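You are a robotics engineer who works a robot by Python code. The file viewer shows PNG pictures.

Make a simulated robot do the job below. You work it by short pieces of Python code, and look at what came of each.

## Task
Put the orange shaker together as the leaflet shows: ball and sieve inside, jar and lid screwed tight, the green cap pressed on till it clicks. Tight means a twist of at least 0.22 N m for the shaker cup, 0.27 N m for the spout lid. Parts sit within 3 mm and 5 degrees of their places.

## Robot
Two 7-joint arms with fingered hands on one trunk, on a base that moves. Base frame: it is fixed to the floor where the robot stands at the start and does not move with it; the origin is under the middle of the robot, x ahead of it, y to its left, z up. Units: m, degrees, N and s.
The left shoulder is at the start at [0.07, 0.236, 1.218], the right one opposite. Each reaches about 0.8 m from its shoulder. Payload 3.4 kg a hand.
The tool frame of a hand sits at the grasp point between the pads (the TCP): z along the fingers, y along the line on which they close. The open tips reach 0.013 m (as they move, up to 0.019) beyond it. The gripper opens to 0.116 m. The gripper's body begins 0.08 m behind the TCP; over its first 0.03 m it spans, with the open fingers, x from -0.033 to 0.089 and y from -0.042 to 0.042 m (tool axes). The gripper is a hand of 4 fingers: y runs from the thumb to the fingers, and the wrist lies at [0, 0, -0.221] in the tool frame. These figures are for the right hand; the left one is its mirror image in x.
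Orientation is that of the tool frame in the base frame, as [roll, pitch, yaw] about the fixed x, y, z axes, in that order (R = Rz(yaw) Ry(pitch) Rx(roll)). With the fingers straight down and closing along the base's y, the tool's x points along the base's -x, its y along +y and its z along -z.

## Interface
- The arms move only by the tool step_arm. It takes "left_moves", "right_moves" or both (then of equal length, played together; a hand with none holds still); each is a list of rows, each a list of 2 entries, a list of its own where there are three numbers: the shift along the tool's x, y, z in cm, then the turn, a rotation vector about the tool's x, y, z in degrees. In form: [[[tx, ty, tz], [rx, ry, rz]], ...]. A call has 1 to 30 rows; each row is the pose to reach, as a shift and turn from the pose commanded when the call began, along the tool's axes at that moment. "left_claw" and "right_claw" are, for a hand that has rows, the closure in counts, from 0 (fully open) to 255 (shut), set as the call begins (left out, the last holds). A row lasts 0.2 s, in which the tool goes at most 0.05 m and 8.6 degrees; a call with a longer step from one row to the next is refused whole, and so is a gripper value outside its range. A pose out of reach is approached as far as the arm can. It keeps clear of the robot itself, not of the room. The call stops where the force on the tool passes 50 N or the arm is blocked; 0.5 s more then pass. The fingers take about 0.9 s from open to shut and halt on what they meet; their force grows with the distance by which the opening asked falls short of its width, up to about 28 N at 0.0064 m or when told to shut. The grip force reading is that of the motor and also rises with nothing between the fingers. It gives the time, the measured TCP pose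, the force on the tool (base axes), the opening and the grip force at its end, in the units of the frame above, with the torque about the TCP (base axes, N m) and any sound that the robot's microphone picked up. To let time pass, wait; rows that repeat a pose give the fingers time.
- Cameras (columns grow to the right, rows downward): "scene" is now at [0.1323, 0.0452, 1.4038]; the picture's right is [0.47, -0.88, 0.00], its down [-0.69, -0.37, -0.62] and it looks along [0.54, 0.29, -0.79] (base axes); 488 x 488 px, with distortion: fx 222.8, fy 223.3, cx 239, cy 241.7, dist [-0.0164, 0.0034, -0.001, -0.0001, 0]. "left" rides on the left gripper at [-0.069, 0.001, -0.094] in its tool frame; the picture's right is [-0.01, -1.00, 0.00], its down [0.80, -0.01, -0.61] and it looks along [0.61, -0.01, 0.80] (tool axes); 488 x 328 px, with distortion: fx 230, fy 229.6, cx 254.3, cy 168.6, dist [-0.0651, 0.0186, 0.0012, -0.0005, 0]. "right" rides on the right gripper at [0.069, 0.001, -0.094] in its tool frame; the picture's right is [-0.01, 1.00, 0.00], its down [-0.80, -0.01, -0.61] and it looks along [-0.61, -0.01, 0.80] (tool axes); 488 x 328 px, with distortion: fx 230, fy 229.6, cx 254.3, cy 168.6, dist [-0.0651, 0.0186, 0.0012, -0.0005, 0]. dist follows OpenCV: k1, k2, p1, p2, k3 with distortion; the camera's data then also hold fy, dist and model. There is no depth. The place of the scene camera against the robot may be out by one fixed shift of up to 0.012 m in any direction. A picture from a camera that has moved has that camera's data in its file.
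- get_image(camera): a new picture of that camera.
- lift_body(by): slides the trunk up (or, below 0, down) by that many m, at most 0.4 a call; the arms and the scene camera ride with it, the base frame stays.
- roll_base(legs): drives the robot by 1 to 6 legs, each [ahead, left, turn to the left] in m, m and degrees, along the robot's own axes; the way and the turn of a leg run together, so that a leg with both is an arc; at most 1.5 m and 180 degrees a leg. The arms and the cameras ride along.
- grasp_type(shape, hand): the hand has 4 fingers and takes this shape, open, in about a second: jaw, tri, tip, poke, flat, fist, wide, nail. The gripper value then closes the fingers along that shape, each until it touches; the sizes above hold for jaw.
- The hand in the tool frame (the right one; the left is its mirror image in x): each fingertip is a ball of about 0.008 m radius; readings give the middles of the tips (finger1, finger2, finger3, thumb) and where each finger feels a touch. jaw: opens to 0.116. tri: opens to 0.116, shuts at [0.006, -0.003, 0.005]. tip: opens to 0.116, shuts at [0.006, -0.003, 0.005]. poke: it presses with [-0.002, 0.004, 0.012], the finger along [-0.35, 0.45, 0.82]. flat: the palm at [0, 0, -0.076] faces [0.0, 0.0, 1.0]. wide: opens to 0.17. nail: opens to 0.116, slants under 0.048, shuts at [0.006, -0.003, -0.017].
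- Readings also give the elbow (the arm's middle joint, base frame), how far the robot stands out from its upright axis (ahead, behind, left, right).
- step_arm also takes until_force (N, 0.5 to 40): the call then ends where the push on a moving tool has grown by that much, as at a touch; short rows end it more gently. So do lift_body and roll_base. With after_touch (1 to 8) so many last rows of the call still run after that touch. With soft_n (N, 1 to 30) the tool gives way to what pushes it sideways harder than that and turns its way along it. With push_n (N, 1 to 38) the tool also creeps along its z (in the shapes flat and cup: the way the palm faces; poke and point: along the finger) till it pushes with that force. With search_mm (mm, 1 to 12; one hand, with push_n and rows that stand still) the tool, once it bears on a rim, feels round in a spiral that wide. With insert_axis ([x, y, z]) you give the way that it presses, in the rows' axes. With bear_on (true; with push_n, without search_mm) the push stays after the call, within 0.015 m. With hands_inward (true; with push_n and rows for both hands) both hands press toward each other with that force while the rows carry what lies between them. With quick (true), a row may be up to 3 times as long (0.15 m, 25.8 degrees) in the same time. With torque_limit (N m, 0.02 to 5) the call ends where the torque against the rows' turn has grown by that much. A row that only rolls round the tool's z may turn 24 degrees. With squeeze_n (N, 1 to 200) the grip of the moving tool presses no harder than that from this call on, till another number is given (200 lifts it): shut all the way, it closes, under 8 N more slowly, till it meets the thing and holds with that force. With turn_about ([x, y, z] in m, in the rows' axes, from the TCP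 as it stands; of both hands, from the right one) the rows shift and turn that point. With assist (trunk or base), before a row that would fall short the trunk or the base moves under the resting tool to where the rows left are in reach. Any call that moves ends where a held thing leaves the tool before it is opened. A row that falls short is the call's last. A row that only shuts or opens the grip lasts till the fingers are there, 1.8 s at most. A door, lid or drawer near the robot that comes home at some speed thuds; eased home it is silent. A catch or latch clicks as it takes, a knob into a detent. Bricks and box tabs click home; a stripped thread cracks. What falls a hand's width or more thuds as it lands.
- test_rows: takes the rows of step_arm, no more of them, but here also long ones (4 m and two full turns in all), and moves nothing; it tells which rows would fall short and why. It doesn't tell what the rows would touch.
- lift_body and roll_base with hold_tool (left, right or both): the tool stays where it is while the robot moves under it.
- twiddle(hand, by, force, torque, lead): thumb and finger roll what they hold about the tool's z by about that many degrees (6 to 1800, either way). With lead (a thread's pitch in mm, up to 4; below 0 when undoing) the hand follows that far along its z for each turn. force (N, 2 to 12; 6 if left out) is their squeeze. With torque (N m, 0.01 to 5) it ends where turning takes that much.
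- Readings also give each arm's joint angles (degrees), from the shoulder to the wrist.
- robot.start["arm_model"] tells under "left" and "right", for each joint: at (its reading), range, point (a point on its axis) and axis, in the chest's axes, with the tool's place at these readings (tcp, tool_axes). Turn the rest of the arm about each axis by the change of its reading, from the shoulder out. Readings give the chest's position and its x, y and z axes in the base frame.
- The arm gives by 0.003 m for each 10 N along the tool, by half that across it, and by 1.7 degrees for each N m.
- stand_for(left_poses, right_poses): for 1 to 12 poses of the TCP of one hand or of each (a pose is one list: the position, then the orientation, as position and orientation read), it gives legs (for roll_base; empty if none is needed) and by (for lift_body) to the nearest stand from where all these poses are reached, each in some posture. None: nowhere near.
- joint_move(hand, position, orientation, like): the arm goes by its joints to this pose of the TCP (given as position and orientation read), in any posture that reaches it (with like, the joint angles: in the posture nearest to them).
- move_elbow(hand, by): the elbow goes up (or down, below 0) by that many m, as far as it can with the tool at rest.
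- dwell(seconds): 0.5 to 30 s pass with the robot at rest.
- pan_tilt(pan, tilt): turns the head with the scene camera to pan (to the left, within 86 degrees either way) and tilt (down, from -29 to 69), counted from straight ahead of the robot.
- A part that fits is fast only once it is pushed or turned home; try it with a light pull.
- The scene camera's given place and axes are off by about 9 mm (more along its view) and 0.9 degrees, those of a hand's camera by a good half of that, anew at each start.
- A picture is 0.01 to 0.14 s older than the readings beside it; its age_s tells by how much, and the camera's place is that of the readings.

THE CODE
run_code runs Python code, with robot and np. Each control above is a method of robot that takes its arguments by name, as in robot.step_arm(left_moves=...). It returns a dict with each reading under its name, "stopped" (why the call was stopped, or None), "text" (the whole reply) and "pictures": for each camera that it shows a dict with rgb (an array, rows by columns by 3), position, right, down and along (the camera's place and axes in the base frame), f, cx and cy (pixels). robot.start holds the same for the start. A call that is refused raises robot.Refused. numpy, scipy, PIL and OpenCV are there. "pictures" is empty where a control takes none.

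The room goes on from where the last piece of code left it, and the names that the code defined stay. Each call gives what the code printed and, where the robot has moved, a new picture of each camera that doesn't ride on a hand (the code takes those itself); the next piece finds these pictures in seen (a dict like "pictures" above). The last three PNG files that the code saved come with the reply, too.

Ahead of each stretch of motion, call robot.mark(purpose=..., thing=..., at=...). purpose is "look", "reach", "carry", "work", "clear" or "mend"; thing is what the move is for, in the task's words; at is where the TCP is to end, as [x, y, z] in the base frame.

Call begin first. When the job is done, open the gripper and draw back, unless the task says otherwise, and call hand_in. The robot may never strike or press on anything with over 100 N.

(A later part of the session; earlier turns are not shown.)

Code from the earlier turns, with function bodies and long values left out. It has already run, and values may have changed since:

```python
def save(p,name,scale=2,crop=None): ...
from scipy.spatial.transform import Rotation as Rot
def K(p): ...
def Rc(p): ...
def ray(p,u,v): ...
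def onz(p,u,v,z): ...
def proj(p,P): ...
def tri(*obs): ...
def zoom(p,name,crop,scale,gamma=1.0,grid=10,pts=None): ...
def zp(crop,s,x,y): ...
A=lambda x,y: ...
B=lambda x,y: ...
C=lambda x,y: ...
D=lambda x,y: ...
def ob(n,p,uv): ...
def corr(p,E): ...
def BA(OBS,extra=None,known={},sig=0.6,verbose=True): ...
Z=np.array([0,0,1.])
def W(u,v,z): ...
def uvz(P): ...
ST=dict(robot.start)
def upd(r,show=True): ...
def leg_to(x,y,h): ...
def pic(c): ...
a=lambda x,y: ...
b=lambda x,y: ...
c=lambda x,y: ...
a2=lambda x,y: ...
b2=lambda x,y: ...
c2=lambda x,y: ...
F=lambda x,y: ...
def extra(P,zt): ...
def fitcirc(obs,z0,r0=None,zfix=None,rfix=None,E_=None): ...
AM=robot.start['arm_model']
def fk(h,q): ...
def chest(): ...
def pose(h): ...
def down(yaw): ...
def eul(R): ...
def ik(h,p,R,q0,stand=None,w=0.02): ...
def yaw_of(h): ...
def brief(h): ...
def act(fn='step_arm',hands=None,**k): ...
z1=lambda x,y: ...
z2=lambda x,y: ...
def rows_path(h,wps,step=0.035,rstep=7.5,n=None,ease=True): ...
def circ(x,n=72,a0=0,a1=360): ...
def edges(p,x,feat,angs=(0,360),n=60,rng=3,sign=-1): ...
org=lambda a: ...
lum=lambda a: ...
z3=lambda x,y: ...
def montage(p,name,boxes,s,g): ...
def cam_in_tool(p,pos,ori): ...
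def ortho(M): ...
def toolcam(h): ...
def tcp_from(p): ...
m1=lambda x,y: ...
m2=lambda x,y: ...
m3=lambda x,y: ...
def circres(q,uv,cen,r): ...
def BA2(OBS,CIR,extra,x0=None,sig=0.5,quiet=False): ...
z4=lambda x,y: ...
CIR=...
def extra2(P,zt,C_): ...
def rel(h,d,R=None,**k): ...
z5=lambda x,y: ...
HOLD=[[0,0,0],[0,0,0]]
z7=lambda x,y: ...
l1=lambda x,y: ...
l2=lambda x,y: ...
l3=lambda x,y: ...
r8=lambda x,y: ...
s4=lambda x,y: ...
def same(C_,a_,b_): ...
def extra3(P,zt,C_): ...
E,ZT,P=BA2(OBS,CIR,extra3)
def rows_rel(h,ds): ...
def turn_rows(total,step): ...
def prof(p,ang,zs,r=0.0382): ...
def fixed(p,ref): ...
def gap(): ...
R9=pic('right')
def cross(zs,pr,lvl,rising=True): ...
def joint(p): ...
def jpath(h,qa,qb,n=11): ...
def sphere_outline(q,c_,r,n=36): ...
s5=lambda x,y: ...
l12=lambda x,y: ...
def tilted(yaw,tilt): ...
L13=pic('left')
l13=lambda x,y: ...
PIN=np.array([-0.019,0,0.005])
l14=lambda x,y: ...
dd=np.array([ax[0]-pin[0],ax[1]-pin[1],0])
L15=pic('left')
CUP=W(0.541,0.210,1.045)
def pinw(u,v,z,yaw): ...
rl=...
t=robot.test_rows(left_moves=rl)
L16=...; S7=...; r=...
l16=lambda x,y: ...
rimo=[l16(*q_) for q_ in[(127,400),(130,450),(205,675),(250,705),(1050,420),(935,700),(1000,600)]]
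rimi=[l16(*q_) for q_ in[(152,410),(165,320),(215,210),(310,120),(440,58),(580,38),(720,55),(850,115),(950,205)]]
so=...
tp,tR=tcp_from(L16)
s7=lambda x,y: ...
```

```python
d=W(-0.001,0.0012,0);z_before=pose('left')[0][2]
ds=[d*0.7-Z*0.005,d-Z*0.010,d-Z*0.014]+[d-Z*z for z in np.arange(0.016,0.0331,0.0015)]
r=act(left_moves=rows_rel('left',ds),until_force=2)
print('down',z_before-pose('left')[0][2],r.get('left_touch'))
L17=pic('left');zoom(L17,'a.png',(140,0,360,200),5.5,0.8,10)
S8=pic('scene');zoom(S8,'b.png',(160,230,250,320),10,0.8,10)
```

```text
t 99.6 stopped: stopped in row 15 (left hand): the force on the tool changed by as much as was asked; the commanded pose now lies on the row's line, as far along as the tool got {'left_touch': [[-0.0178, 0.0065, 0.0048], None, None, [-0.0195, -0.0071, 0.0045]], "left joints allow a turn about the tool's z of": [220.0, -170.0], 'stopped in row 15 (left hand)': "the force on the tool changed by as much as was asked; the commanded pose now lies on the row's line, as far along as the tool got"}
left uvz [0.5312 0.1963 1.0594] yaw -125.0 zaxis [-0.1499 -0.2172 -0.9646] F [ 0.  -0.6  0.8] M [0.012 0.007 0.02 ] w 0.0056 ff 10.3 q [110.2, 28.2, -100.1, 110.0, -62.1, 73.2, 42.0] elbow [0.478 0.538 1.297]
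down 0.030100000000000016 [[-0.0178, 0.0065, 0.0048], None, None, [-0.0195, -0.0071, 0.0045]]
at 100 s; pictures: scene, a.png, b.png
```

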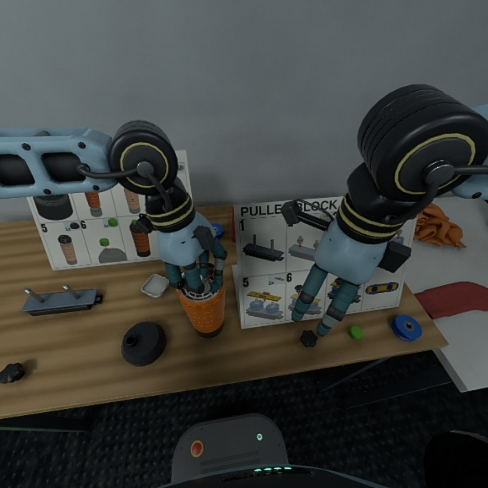

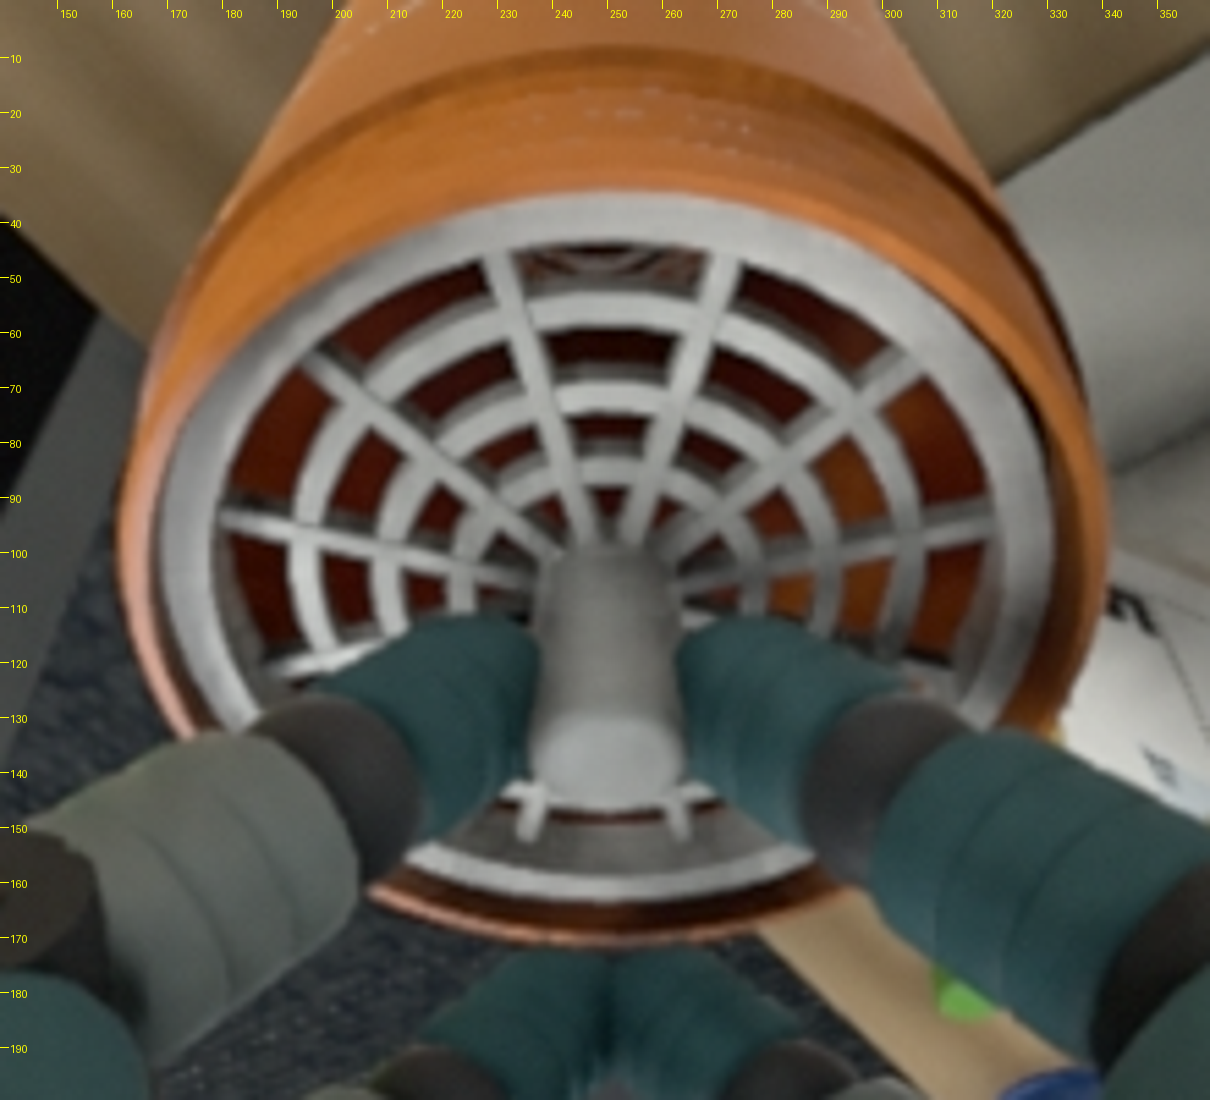

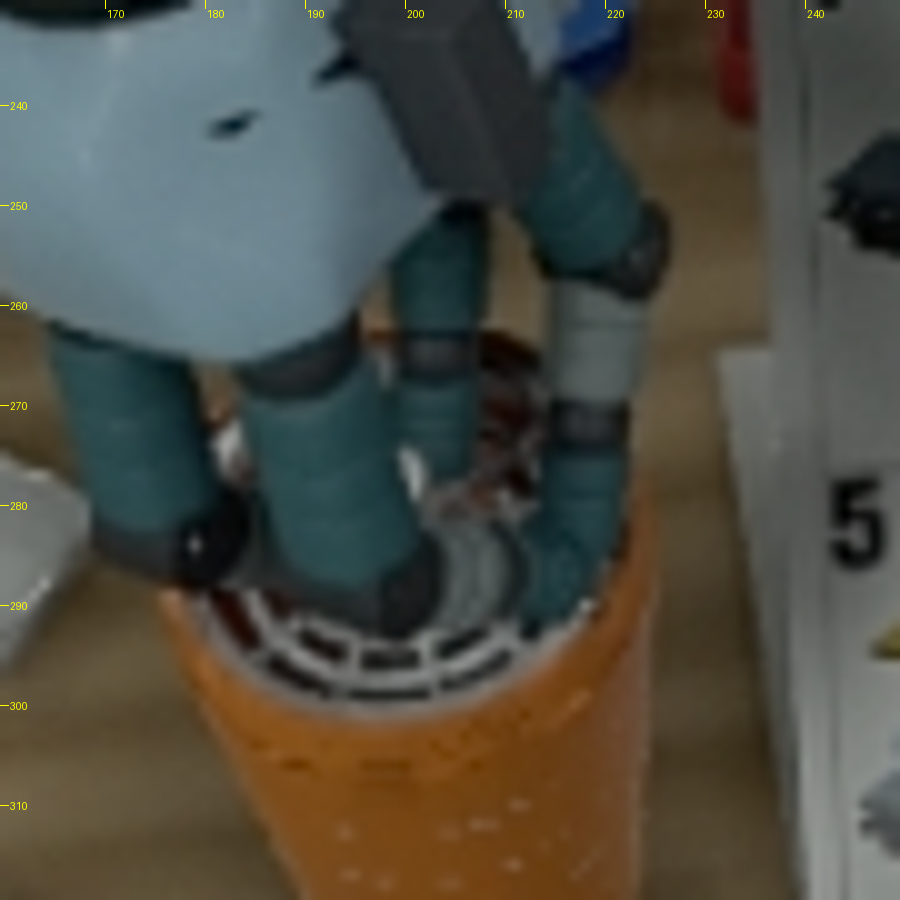

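```python
zoom(L13,'a.png',(0,90,110,205),9,0.5,10)
zoom(R9,'b.png',(85,70,190,165),9,0.6,10)
RH=tilted(120,-82);print('z',uvz(RH.apply([0,0,1])),'x',uvz(RH.apply([1,0,0])))
HOLDP=W(0.541,0.210,0.928)-RH.apply([0,0,0.005])
q=np.array(ST['left_joint angles'])
wp=[pinw(0.545,0.22,1.085,235),(W(0.53,0.33,1.10),tilted(205,-5)),(W(0.48,0.46,1.05),tilted(160,-35)),(W(0.43,0.53,0.99),tilted(130,-60))]
for p_,R_ in wp+[(W(0.46,0.36,0.95),RH),(HOLDP,RH)]:
    q,e,pts=ik('left',p_,R_,q);print(uvz(p_).round(3),q.round(0),round(e,4),'elbow',pts[3].round(2),'wrist',pts[5].round(2))
rl=rows_path('left',wp,step=0.035);print(len(rl),robot.test_rows(left_moves=rl)['text'])
rl2=rows_path('left',wp+[(W(0.46,0.36,0.95),RH),(HOLDP,RH)],step=0.048,rstep=8.4);print(len(rl2));print(robot.test_rows(left_moves=rl2[::2]+[rl2[-1]])['text'])
```

```text
z [ 0.4951 -0.8576 -0.1392] x [-0.0696  0.1205 -0.9903]
[0.535 0.206 1.095] [113.  30. -97. 108. -58.  78.  40.] 0.0 elbow [0.47 0.54 1.31] wrist [0.57 0.25 1.31]
[0.53 0.33 1.1 ] [120.  47. -99. 126. -71.  90.  12.] 0.0 elbow [0.42 0.61 1.31] wrist [0.51 0.32 1.32]
[0.48 0.46 1.05] [ 166.  126. -143.  141.  -98.   98.  -80.] 0.0683 elbow [0.23 0.66 1.07] wrist [0.45 0.56 1.25]
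[0.43 0.53 0.99] [ 100.  144. -117.  133.  -52.   59. -169.] 0.0163 elbow [0.04 0.61 1.17] wrist [0.33 0.68 1.11]
[0.46 0.36 0.95] [ 117.  144. -144.  141.  -59.   53. -169.] 0.057 elbow [0.06 0.61 1.1 ] wrist [0.36 0.58 1.06]
[0.539 0.214 0.929] [  67.   58. -123.  125.  -87.  -33. -131.] 0.0 elbow [0.39 0.65 1.14] wrist [0.43 0.4  0.96]
24 left hand would fall short: row 12, 13, 14, 15, 16, 17, 18, 19, 20, 21, 22, 23, 24 (row 12: joint 4 at its end (1 is at the shoulder); short by 0.018 m and 7.0 degrees; another posture of the arm reaches the last pose; with assist the robot looks for a place from which the rows are in reach)
left fingertips at the last pose, as now bent (base frame): [[0.304, 0.622, 1.004], [0.285, 0.629, 0.972], [0.278, 0.62, 0.972], [0.289, 0.603, 1.005]]
32
left hand would fall short: row 6, 7, 8, 9, 10, 11, 12, 13, 14, 15, 16, 17 (row 6: joint 4 at its end (1 is at the shoulder); short by 0.004 m and 1.0 degrees; another posture of the arm reaches the last pose; with assist the robot looks for a place from which the rows are in reach)
left fingertips at the last pose, as now bent (base frame): [[0.482, 0.343, 0.946], [0.473, 0.344, 0.909], [0.465, 0.336, 0.909], [0.464, 0.327, 0.946]]
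at 100 s; pictures: scene, a.png, b.png
```

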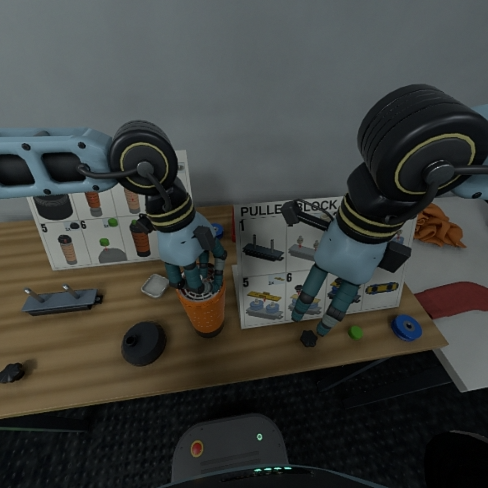

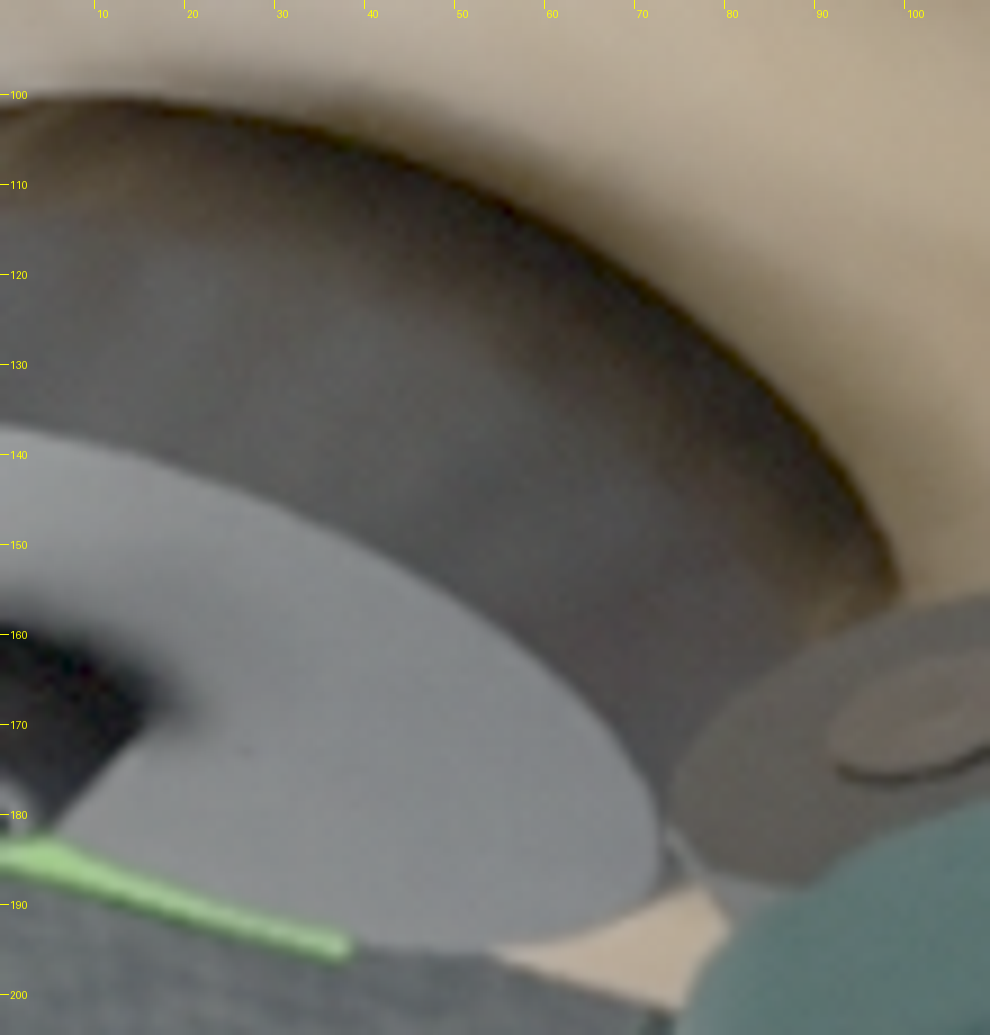

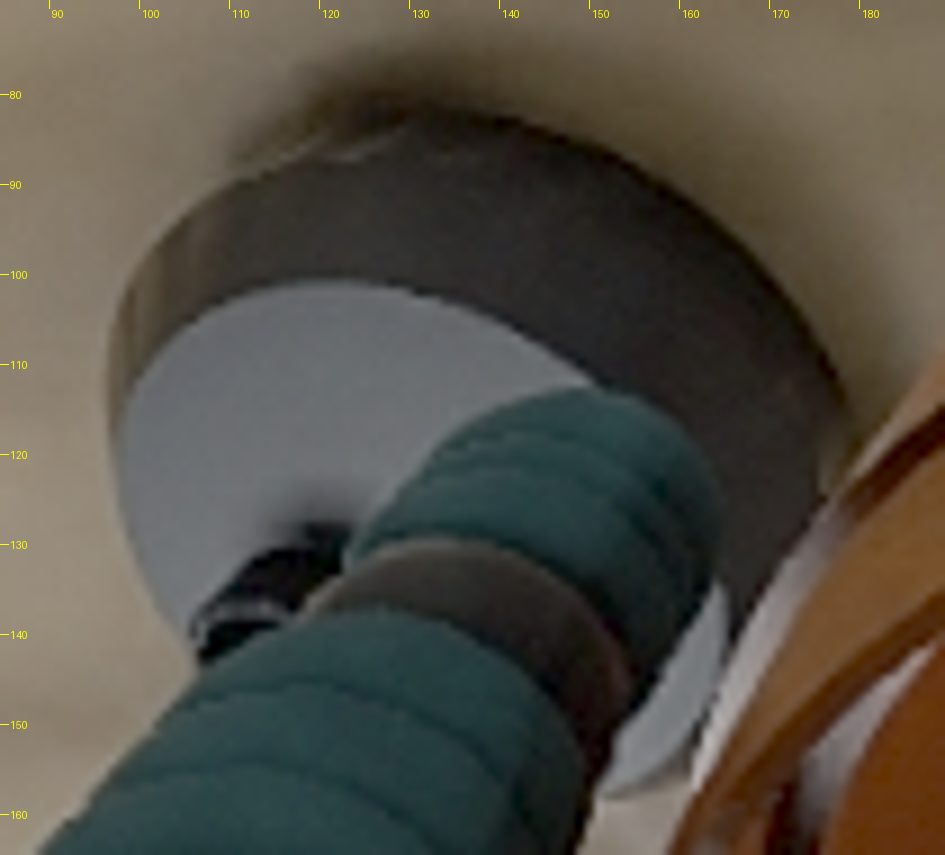

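```python
RH=tilted(105,-82);HOLDP=W(0.541,0.210,0.928)-RH.apply([0,0,0.005])
wpA=[pinw(0.545,0.218,1.085,235),(W(0.585,0.34,1.10),tilted(205,3)),(W(0.62,0.54,1.06),tilted(155,-15))]
wpB=[(W(0.56,0.45,0.985),tilted(118,-55)),(HOLDP-RH.apply([0,0,0.10]),RH),(HOLDP,RH)]
q=np.array(ST['left_joint angles'])
def dense(wps,k=4):
    from scipy.spatial.transform import Slerp
    out=[]
    for (p1,R1_),(p2,R2_) in zip(wps[:-1],wps[1:]):
        s=Slerp([0,1],Rot.concatenate([R1_,R2_]))
        out+=[(p1+(p2-p1)*t,s(t)) for t in np.arange(1,k+1)/k]
    return out
for i,(p_,R_) in enumerate(dense([pose('left')]+wpA+wpB)):
    q,e,pts=ik('left',p_,R_,q)
    if i%2: print(uvz(p_).round(3),q.round(0),round(e,4),'elbow',pts[3].round(2),'wrist',pts[5].round(2))
rl=rows_path('left',wpA+wpB,step=0.048,rstep=8.4);print(len(rl));print(robot.test_rows(left_moves=rl[::2]+[rl[-1]])['text'])
```

```text
[0.533 0.2   1.077] [111.  29. -99. 109. -60.  76.  41.] 0.0 elbow [0.48 0.54 1.3 ] wrist [0.57 0.25 1.29]
[0.535 0.204 1.095] [113.  30. -97. 108. -58.  78.  40.] 0.0 elbow [0.47 0.54 1.31] wrist [0.57 0.25 1.31]
[0.56  0.272 1.097] [114.  37. -98. 108. -62.  86.  20.] 0.0 elbow [0.46 0.57 1.31] wrist [0.58 0.3  1.32]
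[0.585 0.34  1.1  ] [114.  45. -99. 109. -68.  92.  -2.] 0.0 elbow [0.43 0.6  1.3 ] wrist [0.6  0.34 1.32]
[0.602 0.44  1.08 ] [ 113.   65. -101.  117.  -80.   90.  -39.] 0.0 elbow [0.37 0.67 1.27] wrist [0.58 0.45 1.3 ]
[0.62 0.54 1.06] [ 112.   83. -102.  115.  -86.   82.  -83.] 0.0 elbow [0.3  0.7  1.23] wrist [0.57 0.56 1.27]
[0.59  0.495 1.022] [ 108.  100. -109.  127.  -79.   58. -109.] 0.0 elbow [0.22 0.7  1.2 ] wrist [0.51 0.59 1.2 ]
[0.56  0.45  0.985] [ 112.  107. -129.  126.  -56.   43. -156.] 0.0 elbow [0.19 0.7  1.18] wrist [0.47 0.61 1.11]
[0.537 0.38  0.964] [ 117.  106. -144.  132.  -47.   34. -169.] 0.0178 elbow [0.2  0.7  1.17] wrist [0.45 0.56 1.07]
[0.514 0.31  0.943] [ 111.   99. -144.  141.  -45.   23. -169.] 0.0564 elbow [0.22 0.7  1.18] wrist [0.43 0.51 1.08]
[0.527 0.263 0.936] [ -21.   10.    3.  119.  -90.   74. -169.] 0.0016 elbow [0.17 0.48 0.96] wrist [0.47 0.47 0.97]
[0.54  0.215 0.929] [ -18.   11.   -7.  116.  -93.   65. -169.] 0.0 elbow [0.18 0.48 0.95] wrist [0.48 0.43 0.96]
31
left hand would fall short: row 13, 14, 15, 16, 17 (row 13: joint 3, 7 at its end (1 is at the shoulder); short by 0.026 m and 7.0 degrees; another posture of the arm reaches the last pose; with assist the robot looks for a place from which the rows are in reach)
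left fingertips at the last pose, as now bent (base frame): [[0.483, 0.34, 0.946], [0.475, 0.343, 0.909], [0.465, 0.338, 0.909], [0.462, 0.33, 0.946]]
at 100 s; pictures: scene
```

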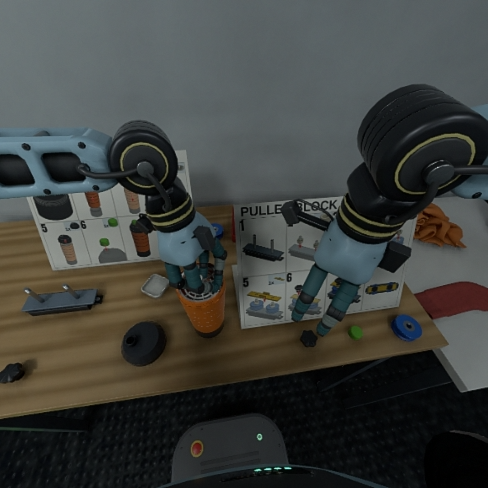

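```python
def margin(h,q): rg=np.array(AM[h]['range']);return np.minimum(q-rg[:,0],rg[:,1]-q).min()
for hd in (120,105):
    RH=tilted(hd,-80);HOLDP=W(0.541,0.210,0.928)-RH.apply([0,0,0.005])
    for back in (0.0,0.10):
        print('yaw',hd,'back',back)
        for seed in ([95,60,-150,125,-87,-40,-100],[80,55,-135,125,-87,-40,-115],[67,58,-123,125,-87,-33,-131],[40,55,-90,125,-87,-33,-150],[20,40,-60,125,60,-30,30],[0,20,-30,125,80,-50,20]):
            q,e,pts=ik('left',HOLDP-RH.apply([0,0,back]),RH,seed)
            print('  ',q.round(0),round(e,4),'m',round(margin('left',q)),'elbow',pts[3].round(2))
```

```text
yaw 120 back 0.0
   [  86.   48. -144.  126.  -77.  -44. -130.] 0.0 m 3 elbow [0.43 0.62 1.18]
   [  80.   53. -136.  126.  -79.  -39. -132.] 0.0 m 11 elbow [0.41 0.64 1.16]
   [  68.   58. -123.  126.  -83.  -31. -134.] 0.0 m 18 elbow [0.38 0.65 1.14]
   [  42.   63.  -94.  126.  -88.  -18. -136.] 0.0 m 18 elbow [0.34 0.66 1.1 ]
   [ 10.  59. -60. 126.  74.   4.  53.] 0.0 m 18 elbow [0.28 0.65 1.06]
   [-26.  23. -16. 126.  80. -37.  21.] 0.0 m 18 elbow [0.15 0.53 0.97]
yaw 120 back 0.1
   [  84.   82. -144.  135. -117.  -29. -109.] 0.0 m 3 elbow [0.29 0.7  1.19]
   [  84.   82. -144.  135. -117.  -29. -109.] 0.0 m 3 elbow [0.29 0.7  1.19]
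   [  72.   83. -131.  135. -120.  -28. -107.] 0.0 m 9 elbow [0.28 0.7  1.18]
   [  41.   85. -100.  135. -125.  -25. -103.] 0.0 m 9 elbow [0.27 0.7  1.17]
   [ 13.  85. -71. 135.  51.  23.  80.] 0.0 m 9 elbow [0.26 0.7  1.17]
   [-44.  17.   8. 135.  95. -54.   8.] 0.0 m 9 elbow [0.08 0.52 1.01]
yaw 105 back 0.0
   [  91.   48. -144.  118. -108.  -37.  -99.] 0.0 m 3 elbow [0.43 0.62 1.2 ]
   [  91.   48. -144.  118. -108.  -37.  -99.] 0.0 m 3 elbow [0.43 0.62 1.2 ]
   [  88.   51. -140.  118. -112.  -34.  -98.] 0.0 m 7 elbow [0.43 0.63 1.19]
   [  79.   56. -129.  118. -121.  -28.  -92.] 0.0 m 18 elbow [0.4  0.64 1.17]
   [ -8.  41. -27. 118. 106. -38.  11.] 0.0 m 26 elbow [0.23 0.6  1.  ]
   [-15.  26. -15. 118.  93. -52.  14.] 0.0 m 26 elbow [0.2  0.54 0.97]
yaw 105 back 0.1
   [  93.   76. -144.  122. -152.  -35.  -68.] 0.0 m 3 elbow [0.32 0.69 1.2 ]
   [  93.   76. -144.  122. -152.  -35.  -68.] 0.0 m 3 elbow [0.32 0.69 1.2 ]
   [  93.   76. -144.  122. -152.  -35.  -68.] 0.0 m 3 elbow [0.32 0.69 1.2 ]
   [  77.   79. -126.  122. -161.  -33.  -60.] 0.0 m 3 elbow [0.31 0.69 1.18]
   [-27.  37.   2. 122. 112. -58.   6.] 0.0 m 22 elbow [0.16 0.6  1.01]
   [-27.  27.   6. 122. 104. -67.   9.] 0.0 m 22 elbow [0.16 0.56 0.99]
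at 100 s; pictures: none, as the robot has not moved
```

```python
RH=tilted(110,-80);HOLDP=W(0.541,0.210,0.928)-RH.apply([0,0,0.005])
def jcheck(h,qa,qb,n=11,show=True):
    cp,cR=chest();pa=fk(h,qa)[0];pb=fk(h,qb)[0];mx=0
    for t in np.linspace(0,1,n):
        p,R,pts=fk(h,qa+(qb-qa)*t);s=np.clip((p-pa)@(pb-pa)/((pb-pa)@(pb-pa)),0,1);dv=np.linalg.norm(p-pa-s*(pb-pa));mx=max(mx,dv)
        if show: print('  ',round(t,1),uvz(cp+cR@p).round(3),'z',uvz(cR@R[:,2]).round(2),'cam',uvz(cp+cR@(p+R@np.array([-0.08 if h=='left' else .08,0,-0.1]))).round(2),'wrist',uvz(cp+cR@pts[5]).round(2),'elbow',uvz(cp+cR@pts[3]).round(2),'dev',round(dv,2))
    return mx
qa,e,pts=ik('left',W(0.585,0.40,1.10),tilted(205,0),ST['left_joint angles']);print(qa.round(0))
WAIT=HOLDP-RH.apply([0,0,0.33])+Z*0.02
for seed in ([0,70,-30,115,110,-80,20],[-30,55,0,115,110,-80,0]):
    qb,e,pts=ik('left',WAIT,RH,seed);print(uvz(WAIT),qb.round(0),round(e,4));jcheck('left',qa,qb)
q=qb
for back in(0.25,0.17,0.1,0):
    q,e,pts=ik('left',HOLDP-RH.apply([0,0,back]),RH,q);print(q.round(0),round(e,4),pts[3].round(2))
```

```text
[ 117.   56. -102.  114.  -72.   94.   -8.]
[0.4282 0.52   1.0062] [-42.  26.  51. 115. 128. -98.   6.] 0.0
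   0.0 [0.585 0.4   1.1  ] z [-0.  0. -1.] cam [0.66 0.43 1.2 ] wrist [0.59 0.4  1.32] elbow [0.4  0.64 1.29] dev 0.0
   0.1 [0.541 0.257 1.125] z [-0.21 -0.54 -0.81] cam [0.63 0.33 1.17] wrist [0.59 0.38 1.3 ] elbow [0.42 0.63 1.25] dev 0.15
   0.2 [0.518 0.171 1.22 ] z [-0.32 -0.89 -0.31] cam [0.6  0.26 1.19] wrist [0.59 0.37 1.29] elbow [0.44 0.62 1.21] dev 0.27
   0.3 [0.556 0.165 1.326] z [-0.16 -0.95  0.25] cam [0.6  0.24 1.23] wrist [0.59 0.38 1.27] elbow [0.44 0.61 1.16] dev 0.33
   0.4 [0.647 0.225 1.374] z [ 0.22 -0.79  0.57] cam [0.62 0.26 1.25] wrist [0.6  0.4  1.25] elbow [0.42 0.61 1.11] dev 0.33
   0.5 [0.741 0.314 1.328] z [ 0.64 -0.57  0.52] cam [0.65 0.31 1.24] wrist [0.6  0.44 1.21] elbow [0.39 0.6  1.06] dev 0.29
   0.6 [0.784 0.392 1.214] z [ 0.87 -0.45  0.2 ] cam [0.66 0.37 1.19] wrist [0.59 0.49 1.17] elbow [0.35 0.59 1.02] dev 0.23
   0.7 [0.755 0.442 1.088] z [ 0.86 -0.49 -0.14] cam [0.64 0.43 1.14] wrist [0.56 0.55 1.12] elbow [0.29 0.59 1.  ] dev 0.18
   0.8 [0.668 0.47  1.004] z [ 0.7  -0.65 -0.32] cam [0.58 0.49 1.1 ] wrist [0.51 0.61 1.07] elbow [0.22 0.58 0.99] dev 0.14
   0.9 [0.553 0.494 0.979] z [ 0.5  -0.81 -0.3 ] cam [0.5  0.55 1.08] wrist [0.44 0.67 1.04] elbow [0.16 0.58 1.  ] dev 0.09
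   1.0 [0.428 0.52  1.006] z [ 0.34 -0.93 -0.17] cam [0.4 0.6 1.1] wrist [0.35 0.72 1.04] elbow [0.09 0.57 1.03] dev 0.0
[0.4282 0.52   1.0062] [-49.  30.  50. 115. 132. -93.   1.] 0.0
   0.0 [0.585 0.4   1.1  ] z [-0.  0. -1.] cam [0.66 0.43 1.2 ] wrist [0.59 0.4  1.32] elbow [0.4  0.64 1.29] dev 0.0
   0.1 [0.539 0.26  1.121] z [-0.22 -0.54 -0.81] cam [0.63 0.34 1.17] wrist [0.59 0.38 1.3 ] elbow [0.42 0.63 1.25] dev 0.15
   0.2 [0.517 0.177 1.212] z [-0.33 -0.89 -0.31] cam [0.6  0.27 1.18] wrist [0.59 0.37 1.28] elbow [0.43 0.62 1.21] dev 0.26
   0.3 [0.559 0.172 1.313] z [-0.16 -0.95  0.25] cam [0.6  0.24 1.22] wrist [0.6  0.38 1.26] elbow [0.43 0.62 1.15] dev 0.31
   0.4 [0.652 0.231 1.353] z [ 0.24 -0.8   0.56] cam [0.62 0.26 1.23] wrist [0.6  0.41 1.23] elbow [0.41 0.61 1.1 ] dev 0.31
   0.5 [0.743 0.318 1.301] z [ 0.65 -0.58  0.49] cam [0.65 0.31 1.21] wrist [0.6  0.45 1.19] elbow [0.38 0.61 1.06] dev 0.27
   0.6 [0.78  0.395 1.185] z [ 0.87 -0.46  0.17] cam [0.66 0.37 1.17] wrist [0.59 0.5  1.15] elbow [0.33 0.6  1.02] dev 0.21
   0.7 [0.745 0.445 1.062] z [ 0.85 -0.5  -0.17] cam [0.63 0.43 1.11] wrist [0.56 0.55 1.1 ] elbow [0.27 0.6  1.  ] dev 0.17
   0.8 [0.656 0.473 0.984] z [ 0.68 -0.65 -0.34] cam [0.57 0.49 1.08] wrist [0.5  0.62 1.06] elbow [0.21 0.6  1.  ] dev 0.15
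   0.9 [0.544 0.495 0.968] z [ 0.5  -0.81 -0.31] cam [0.49 0.55 1.07] wrist [0.43 0.67 1.04] elbow [0.14 0.59 1.02] dev 0.09
   1.0 [0.428 0.52  1.006] z [ 0.34 -0.93 -0.17] cam [0.4 0.6 1.1] wrist [0.35 0.72 1.04] elbow [0.08 0.59 1.05] dev 0.0
[-45.  27.  36. 122. 123. -82.   1.] 0.0 [0.09 0.57 1.03]
[-40.  26.  21. 126. 112. -71.   5.] 0.0 [0.1  0.56 1.01]
[-33.  23.   8. 127. 101. -63.  10.] 0.0 [0.13 0.54 0.99]
[-21.  15.  -9. 121.  84. -57.  15.] 0.0 [0.17 0.5  0.96]
at 100 s; pictures: none, as the robot has not moved
```

```python
def fkw(h,q):
    cp,cR=chest();p,R,pts=fk(h,q);return cp+cR@p,Rot.from_matrix(cR@R)
def raw_rows(h,wps):
    p0,R0_=pose(h);return [[(R0_.inv().apply(p-p0)*100).round(3).tolist(),np.degrees((R0_.inv()*R).as_rotvec()).round(3).tolist()] for p,R in wps]
WA=[pinw(0.545,0.218,1.085,235),(W(0.585,0.34,1.10),tilted(205,3)),(W(0.62,0.52,1.06),tilted(165,-10))]
qa=np.array(ST['left_joint angles'])
for p_,R_ in dense([pose('left')]+WA): qa,e,pts=ik('left',p_,R_,qa)
print(qa.round(0))
for hd,seed in [(125,[-10,60,-45,130,-110,25,-140]),(125,[72,80,-131,135,-110,-28,-117]),(115,[-10,60,-45,130,-110,35,-145])]:
    RH=tilted(hd,-79);HOLDP=W(0.541,0.210,0.928)-RH.apply([0,0,0.005])
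    qb,e,pts=ik('left',HOLDP-RH.apply([0,0,0.09]),RH,seed);qc,e2,pts=ik('left',HOLDP,RH,qb);print(hd,qb.round(0),round(e,4),qc.round(0),round(e2,4));jcheck('left',qa,qb,6)
    wps=dense([pose('left')]+WA,3)+[fkw('left',qa+(qb-qa)*t) for t in np.linspace(0,1,11)[1:]]+[(HOLDP-RH.apply([0,0,0.045]),RH),(HOLDP,RH)]
    print(robot.test_rows(left_moves=raw_rows('left',wps))['text'].split('\n')[0])
```

```text
[ 112.   77. -103.  114.  -86.   86.  -68.]
125 [ -48.   20.    3.  138.  -90.   42. -169.] 0.001 [ -32.   10.  -12.  129. -110.   42. -159.] 0.0
   0.0 [0.62 0.52 1.06] z [ 0.17 -0.04 -0.98] cam [0.68 0.5  1.17] wrist [0.58 0.53 1.28] elbow [0.33 0.69 1.24] dev 0.0
   0.2 [0.59  0.383 0.986] z [ 0.04 -0.26 -0.96] cam [0.64 0.35 1.1 ] wrist [0.58 0.44 1.2 ] elbow [0.38 0.67 1.2 ] dev 0.04
   0.4 [0.518 0.25  0.957] z [-0.14 -0.6  -0.79] cam [0.55 0.25 1.08] wrist [0.55 0.38 1.13] elbow [0.38 0.64 1.11] dev 0.05
   0.6 [0.47  0.174 0.986] z [-0.15 -0.89 -0.43] cam [0.5  0.23 1.1 ] wrist [0.5  0.37 1.08] elbow [0.32 0.6  1.02] dev 0.12
   0.8 [0.482 0.186 1.002] z [ 0.14 -0.98 -0.14] cam [0.48 0.27 1.09] wrist [0.45 0.4  1.03] elbow [0.2  0.57 0.98] dev 0.11
   1.0 [0.488 0.286 0.947] z [ 0.56 -0.8  -0.19] cam [0.44 0.35 1.04] wrist [0.36 0.46 0.99] elbow [0.07 0.53 1.02] dev 0.0
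every row is in reach
125 [  69.   80. -131.  138.  -98.  -30. -129.] 0.0 [  68.   57. -124.  129.  -71.  -36. -145.] 0.0
   0.0 [0.62 0.52 1.06] z [ 0.17 -0.04 -0.98] cam [0.68 0.5  1.17] wrist [0.58 0.53 1.28] elbow [0.33 0.69 1.24] dev 0.0
   0.2 [0.626 0.459 0.986] z [ 0.25 -0.25 -0.94] cam [0.67 0.45 1.11] wrist [0.57 0.51 1.19] elbow [0.33 0.69 1.23] dev 0.06
   0.4 [0.606 0.396 0.935] z [ 0.3  -0.48 -0.83] cam [0.63 0.4  1.06] wrist [0.54 0.5  1.12] elbow [0.32 0.69 1.21] dev 0.09
   0.6 [0.568 0.339 0.912] z [ 0.35 -0.67 -0.65] cam [0.57 0.37 1.04] wrist [0.49 0.49 1.06] elbow [0.32 0.69 1.2 ] dev 0.08
   0.8 [0.525 0.3   0.918] z [ 0.43 -0.8  -0.43] cam [0.5  0.35 1.03] wrist [0.43 0.48 1.01] elbow [0.31 0.7  1.18] dev 0.05
   1.0 [0.487 0.286 0.946] z [ 0.56 -0.8  -0.19] cam [0.44 0.35 1.04] wrist [0.36 0.46 0.99] elbow [0.29 0.7  1.17] dev 0.0
every row is in reach
115 [ -38.   26.    4.  131.  -82.   52. -169.] 0.0 [ -24.   18.  -12.  124. -100.   48. -161.] 0.0
   0.0 [0.62 0.52 1.06] z [ 0.17 -0.04 -0.98] cam [0.68 0.5  1.17] wrist [0.58 0.53 1.28] elbow [0.33 0.69 1.24] dev 0.0
   0.2 [0.598 0.398 0.999] z [ 0.05 -0.25 -0.97] cam [0.65 0.37 1.11] wrist [0.59 0.45 1.21] elbow [0.37 0.67 1.2 ] dev 0.04
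   0.4 [0.541 0.28  0.97 ] z [-0.12 -0.56 -0.82] cam [0.58 0.27 1.09] wrist [0.57 0.4  1.15] elbow [0.38 0.64 1.12] dev 0.05
   0.6 [0.499 0.209 0.983] z [-0.16 -0.84 -0.52] cam [0.53 0.25 1.1 ] wrist [0.54 0.39 1.1 ] elbow [0.34 0.62 1.04] dev 0.09
   0.8 [0.5   0.213 0.991] z [ 0.04 -0.97 -0.23] cam [0.5  0.29 1.09] wrist [0.49 0.43 1.04] elbow [0.24 0.59 0.99] dev 0.09
   1.0 [0.502 0.295 0.946] z [ 0.41 -0.89 -0.19] cam [0.47 0.37 1.04] wrist [0.41 0.49 0.99] elbow [0.11 0.55 1.01] dev 0.0
every row is in reach
at 100 s; pictures: scene
```

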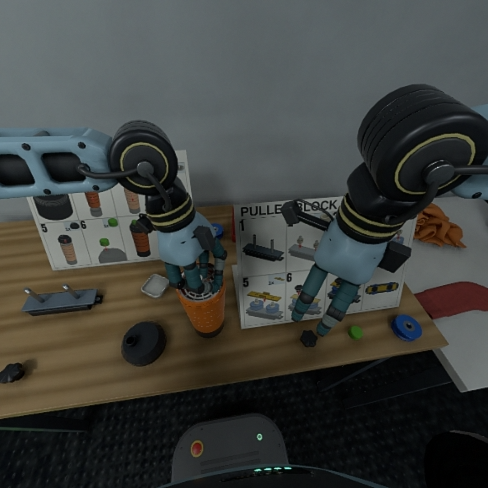

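```python
robot.mark(purpose='clear',thing='sieve',at=W(0.63,0.54,1.06).tolist())
act(left_moves=[HOLD],left_claw=190)
pl=pose('left');act(left_moves=rows_rel('left',[Z*0.012,Z*0.028]))
L18=pic('left');zoom(L18,'a.png',(140,0,360,200),5,0.8,10)
LID=W(0.5114,0.3591,0.852)
robot.mark(purpose='reach',thing='spout lid',at=(LID+Z*0.015).tolist())
WA=[(W(0.55,0.25,1.105),tilted(226,11)),(W(0.595,0.37,1.10),tilted(200,2)),(W(0.63,0.54,1.06),tilted(165,-10))]
rl=rows_path('left',WA,step=0.035)
rr=rows_path('right',[(W(0.475,0.17,1.105),down(85)),(W(0.495,0.325,1.085),down(120)),(W(0.511,0.359,1.0),down(134)),(W(0.5114,0.3591,0.935),down(140))],step=0.033)
print(len(rl),len(rr))
rr=[HOLD]*2+rr;rl=rl+[rl[-1]]*(len(rr)-len(rl))
t=robot.test_rows(left_moves=rl,right_moves=rr);print(t['text'])
```

```text
t 100.8 stopped: None {'left_mean force': [0.12, 0.17, 0.31], 'right_mean force': [-0.17, -0.06, 0.05], "left joints allow a turn about the tool's z of": [220.0, -170.0]}
left uvz [0.5305 0.1954 1.0571] yaw -125.0 zaxis [-0.1509 -0.2185 -0.9641] F [0.4 0.5 0.1] M [ 0.036 -0.02   0.01 ] w 0.0307 ff 0.1 q [110.1, 28.2, -100.1, 110.1, -62.3, 73.0, 42.2] elbow [0.478 0.538 1.297]
t 101.8 stopped: None {"left joints allow a turn about the tool's z of": [220.0, -180.0]}
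left uvz [0.5306 0.1965 1.0866] yaw -125.0 zaxis [-0.1485 -0.2182 -0.9646] F [-0.2  0.9 -0.2] M [-0.012 -0.007 -0.02 ] w 0.0306 ff 0.1 q [112.2, 28.2, -97.5, 108.7, -59.4, 76.3, 42.0] elbow [0.476 0.537 1.308]
11 15
every row is in reach
left fingertips at the last pose, as now bent (base frame): [[0.498, 0.701, 1.061], [0.461, 0.701, 1.054], [0.46, 0.657, 1.054], [0.497, 0.655, 1.06]]
right fingertips at the last pose, as now bent (base frame): [[0.416, 0.535, 0.931], [0.45, 0.519, 0.931], [0.399, 0.412, 0.931], [0.364, 0.428, 0.932]]
at 102 s; pictures: scene, a.png
```

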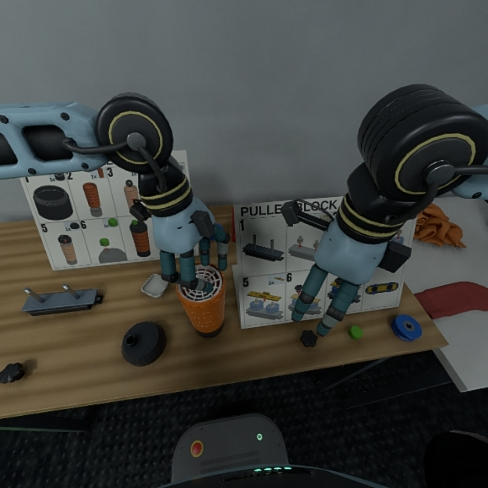

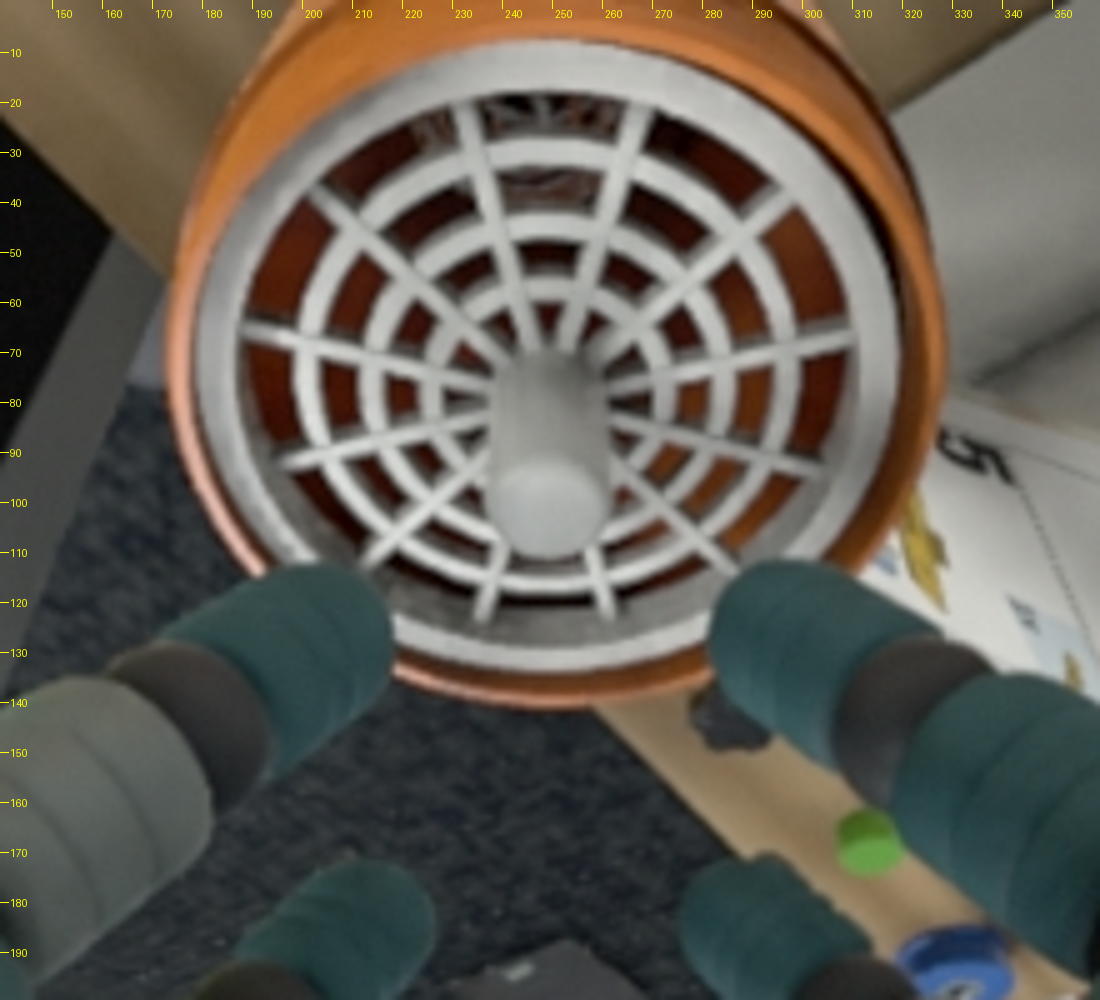

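```python
act(left_moves=rl,right_moves=rr,left_claw=0,right_claw=0)
R10=pic('right');q=corr(R10,E);tp,tR=tcp_from(R10);print(uvz(tp))
zoom(R10,'a.png',(160,20,350,210),6,0.5,10,list(proj(q,circ(CIR['lid']['x'],36)))+list(proj(q,circ(CIR['lidbot']['x'],36))))
```

```text
t 106.5 stopped: None {"left joints allow a turn about the tool's z of": [100.0, -240.0], "right joints allow a turn about the tool's z of": [220.0, -30.0]}
left uvz [0.6285 0.5403 1.0609] yaw 164.9 zaxis [ 0.1624 -0.0384 -0.986 ] F [ 0.6 -0.6  0.2] M [ 0.019 -0.005  0.01 ] w 0.1151 ff 0.1 q [109.7, 76.8, -100.3, 111.1, -86.3, 87.5, -70.8] elbow [0.323 0.695 1.241]
right uvz [0.5102 0.3606 0.9338] yaw 140.0 zaxis [-0.0025 -0.0002 -1.    ] F [ 0.5 -0.   0.2] M [-0.014  0.024  0.   ] w 0.1152 ff 0.0 q [95.2, -16.0, -105.4, 78.2, -81.4, 74.4, -137.8] elbow [0.492 0.063 1.233]
[0.5099 0.3605 0.9357]
at 106 s; pictures: scene, a.png
```

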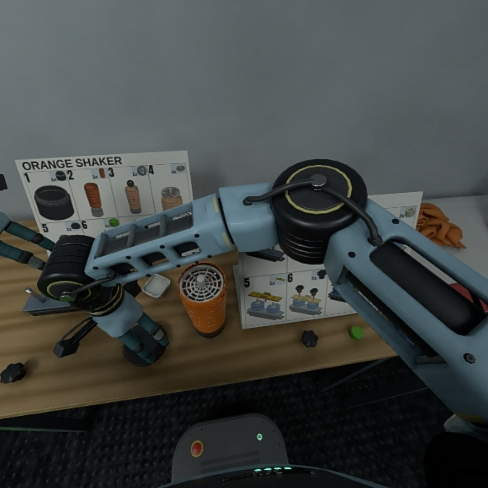

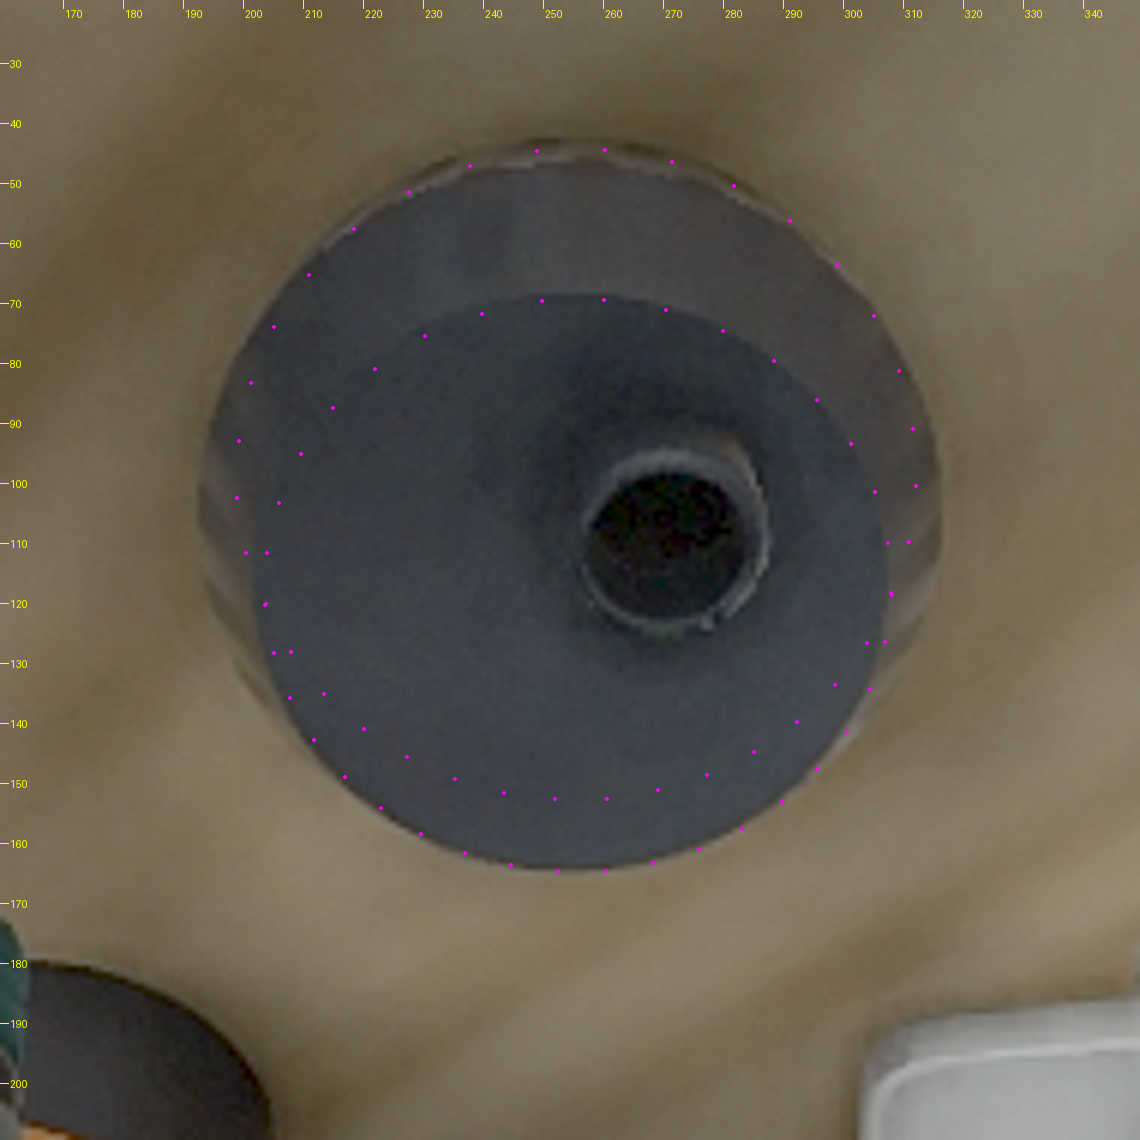

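```python
r10=lambda x,y:zp((160,20),6,x,y)
lt=fitcirc([(R10,[r10(*q_) for q_ in[(252,580),(275,685),(350,780),(460,852),(570,870),(690,850),(800,785),(865,690),(888,575),(570,292),(430,325),(710,322)]])],0.885,rfix=0.0381)
sk=fitcirc([(R10,[r10(*q_) for q_ in[(197,500),(205,575),(245,680),(215,400),(942,505),(935,580),(900,660),(925,400),(570,162),(440,182),(700,182),(330,245),(815,245)]])],0.868,rfix=0.048)
bo=fitcirc([(R10,[r10(*q_) for q_ in[(570,138),(470,153),(680,155),(390,192),(750,188)]])],ZT,zfix=ZT,rfix=0.048)
sp=fitcirc([(R10,[r10(*q_) for q_ in[(586,545),(620,490),(675,470),(735,495),(757,545),(725,605),(665,625),(610,600)]])],0.898,zfix=0.898)
print('lid in tool',tR.inv().apply(lt[:3]-tp),tR.inv().apply(sk[:3]-tp))
```

```text
c [0.4067 0.4733 0.8853] uvz [0.5104 0.359  0.8853] r 0.0381 rms px 0.37 sd [0.0003 0.0002 0.0005 9.    ]
c [0.4061 0.4733 0.8698] uvz [0.5098 0.3592 0.8698] r 0.048 rms px 0.28 sd [0.0002 0.0002 0.0006 9.    ]
c [0.4068 0.4734 0.8522] uvz [0.5105 0.3592 0.8522] r 0.048 rms px 0.18 sd [0.0003 0.0005 9.     9.    ]
c [0.3984 0.4892 0.898 ] uvz [0.5063 0.3765 0.898 ] r 0.009 rms px 0.22 sd [0.0002 0.0002 9.     0.0001]
lid in tool [-0.0016 -0.0008  0.0504] [-0.0012 -0.0011  0.066 ]
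at 106 s; pictures: none, as the robot has not moved
```

```python
cxy=(lt[:2]+sk[:2]+bo[:2])/3;d=np.array([cxy[0]-tp[0],cxy[1]-tp[1],0]);dz=0.868-tp[2]
rr=rows_rel('right',[d*0.7+Z*dz*0.25,d+Z*dz*0.55,d+Z*dz*0.8,d+Z*dz*0.94,d+Z*dz]);t=robot.test_rows(right_moves=rr);print(t['text'])
if 'every row' in t['text']:
    act(right_moves=rr,right_claw=10)
    r=act(right_moves=[HOLD],right_claw=255,squeeze_n=200);print(r.get('right_touch'),r['right_fingertips'])
    R11=pic('right');zoom(R11,'a.png',(0,0,488,328),2.5,0.5,50)
```

```text
every row is in reach
right fingertips at the last pose, as now bent (base frame): [[0.42, 0.54, 0.863], [0.454, 0.524, 0.864], [0.397, 0.405, 0.863], [0.362, 0.421, 0.863]]
t 108.6 stopped: None {"right joints allow a turn about the tool's z of": [310.0, -30.0]}
right uvz [0.5121 0.3581 0.8675] yaw 140.0 zaxis [-0.0025 -0.0002 -1.    ] F [-0.2 -1.2  0.5] M [-0.007  0.012  0.03 ] w 0.1119 ff 0.1 q [88.1, -18.0, -112.1, 74.1, -85.7, 68.6, -138.5] elbow [0.488 0.07  1.196]
t 110.3 stopped: None {'left_mean force': [-0.17, -0.09, -0.24], 'right_mean force': [-0.16, 0.03, -0.14], 'right_touch': [[0.0173, 0.047, 0.0023], [-0.0169, 0.0459, 0.0041], [-0.017, -0.0424, 0.0045], [0.0172, -0.0429, 0.0039]], "right joints allow a turn about the tool's z of": [310.0, -30.0]}
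right uvz [0.512  0.3579 0.8676] yaw 140.0 zaxis [-0.0025 -0.0002 -1.    ] F [ 0.6 -0.1  0.7] M [0.012 0.007 0.01 ] w 0.0816 ff 27.7 q [88.1, -18.0, -112.1, 74.1, -85.7, 68.6, -138.5] elbow [0.488 0.07  1.196]
[[0.0173, 0.047, 0.0023], [-0.0169, 0.0459, 0.0041], [-0.017, -0.0424, 0.0045], [0.0172, -0.0429, 0.0039]] [[0.0186, 0.051, 0.0049], [-0.0191, 0.0499, 0.0046], [-0.0185, -0.0468, 0.0043], [0.0193, -0.0473, 0.0052]]
at 110 s; pictures: scene, a.png
```

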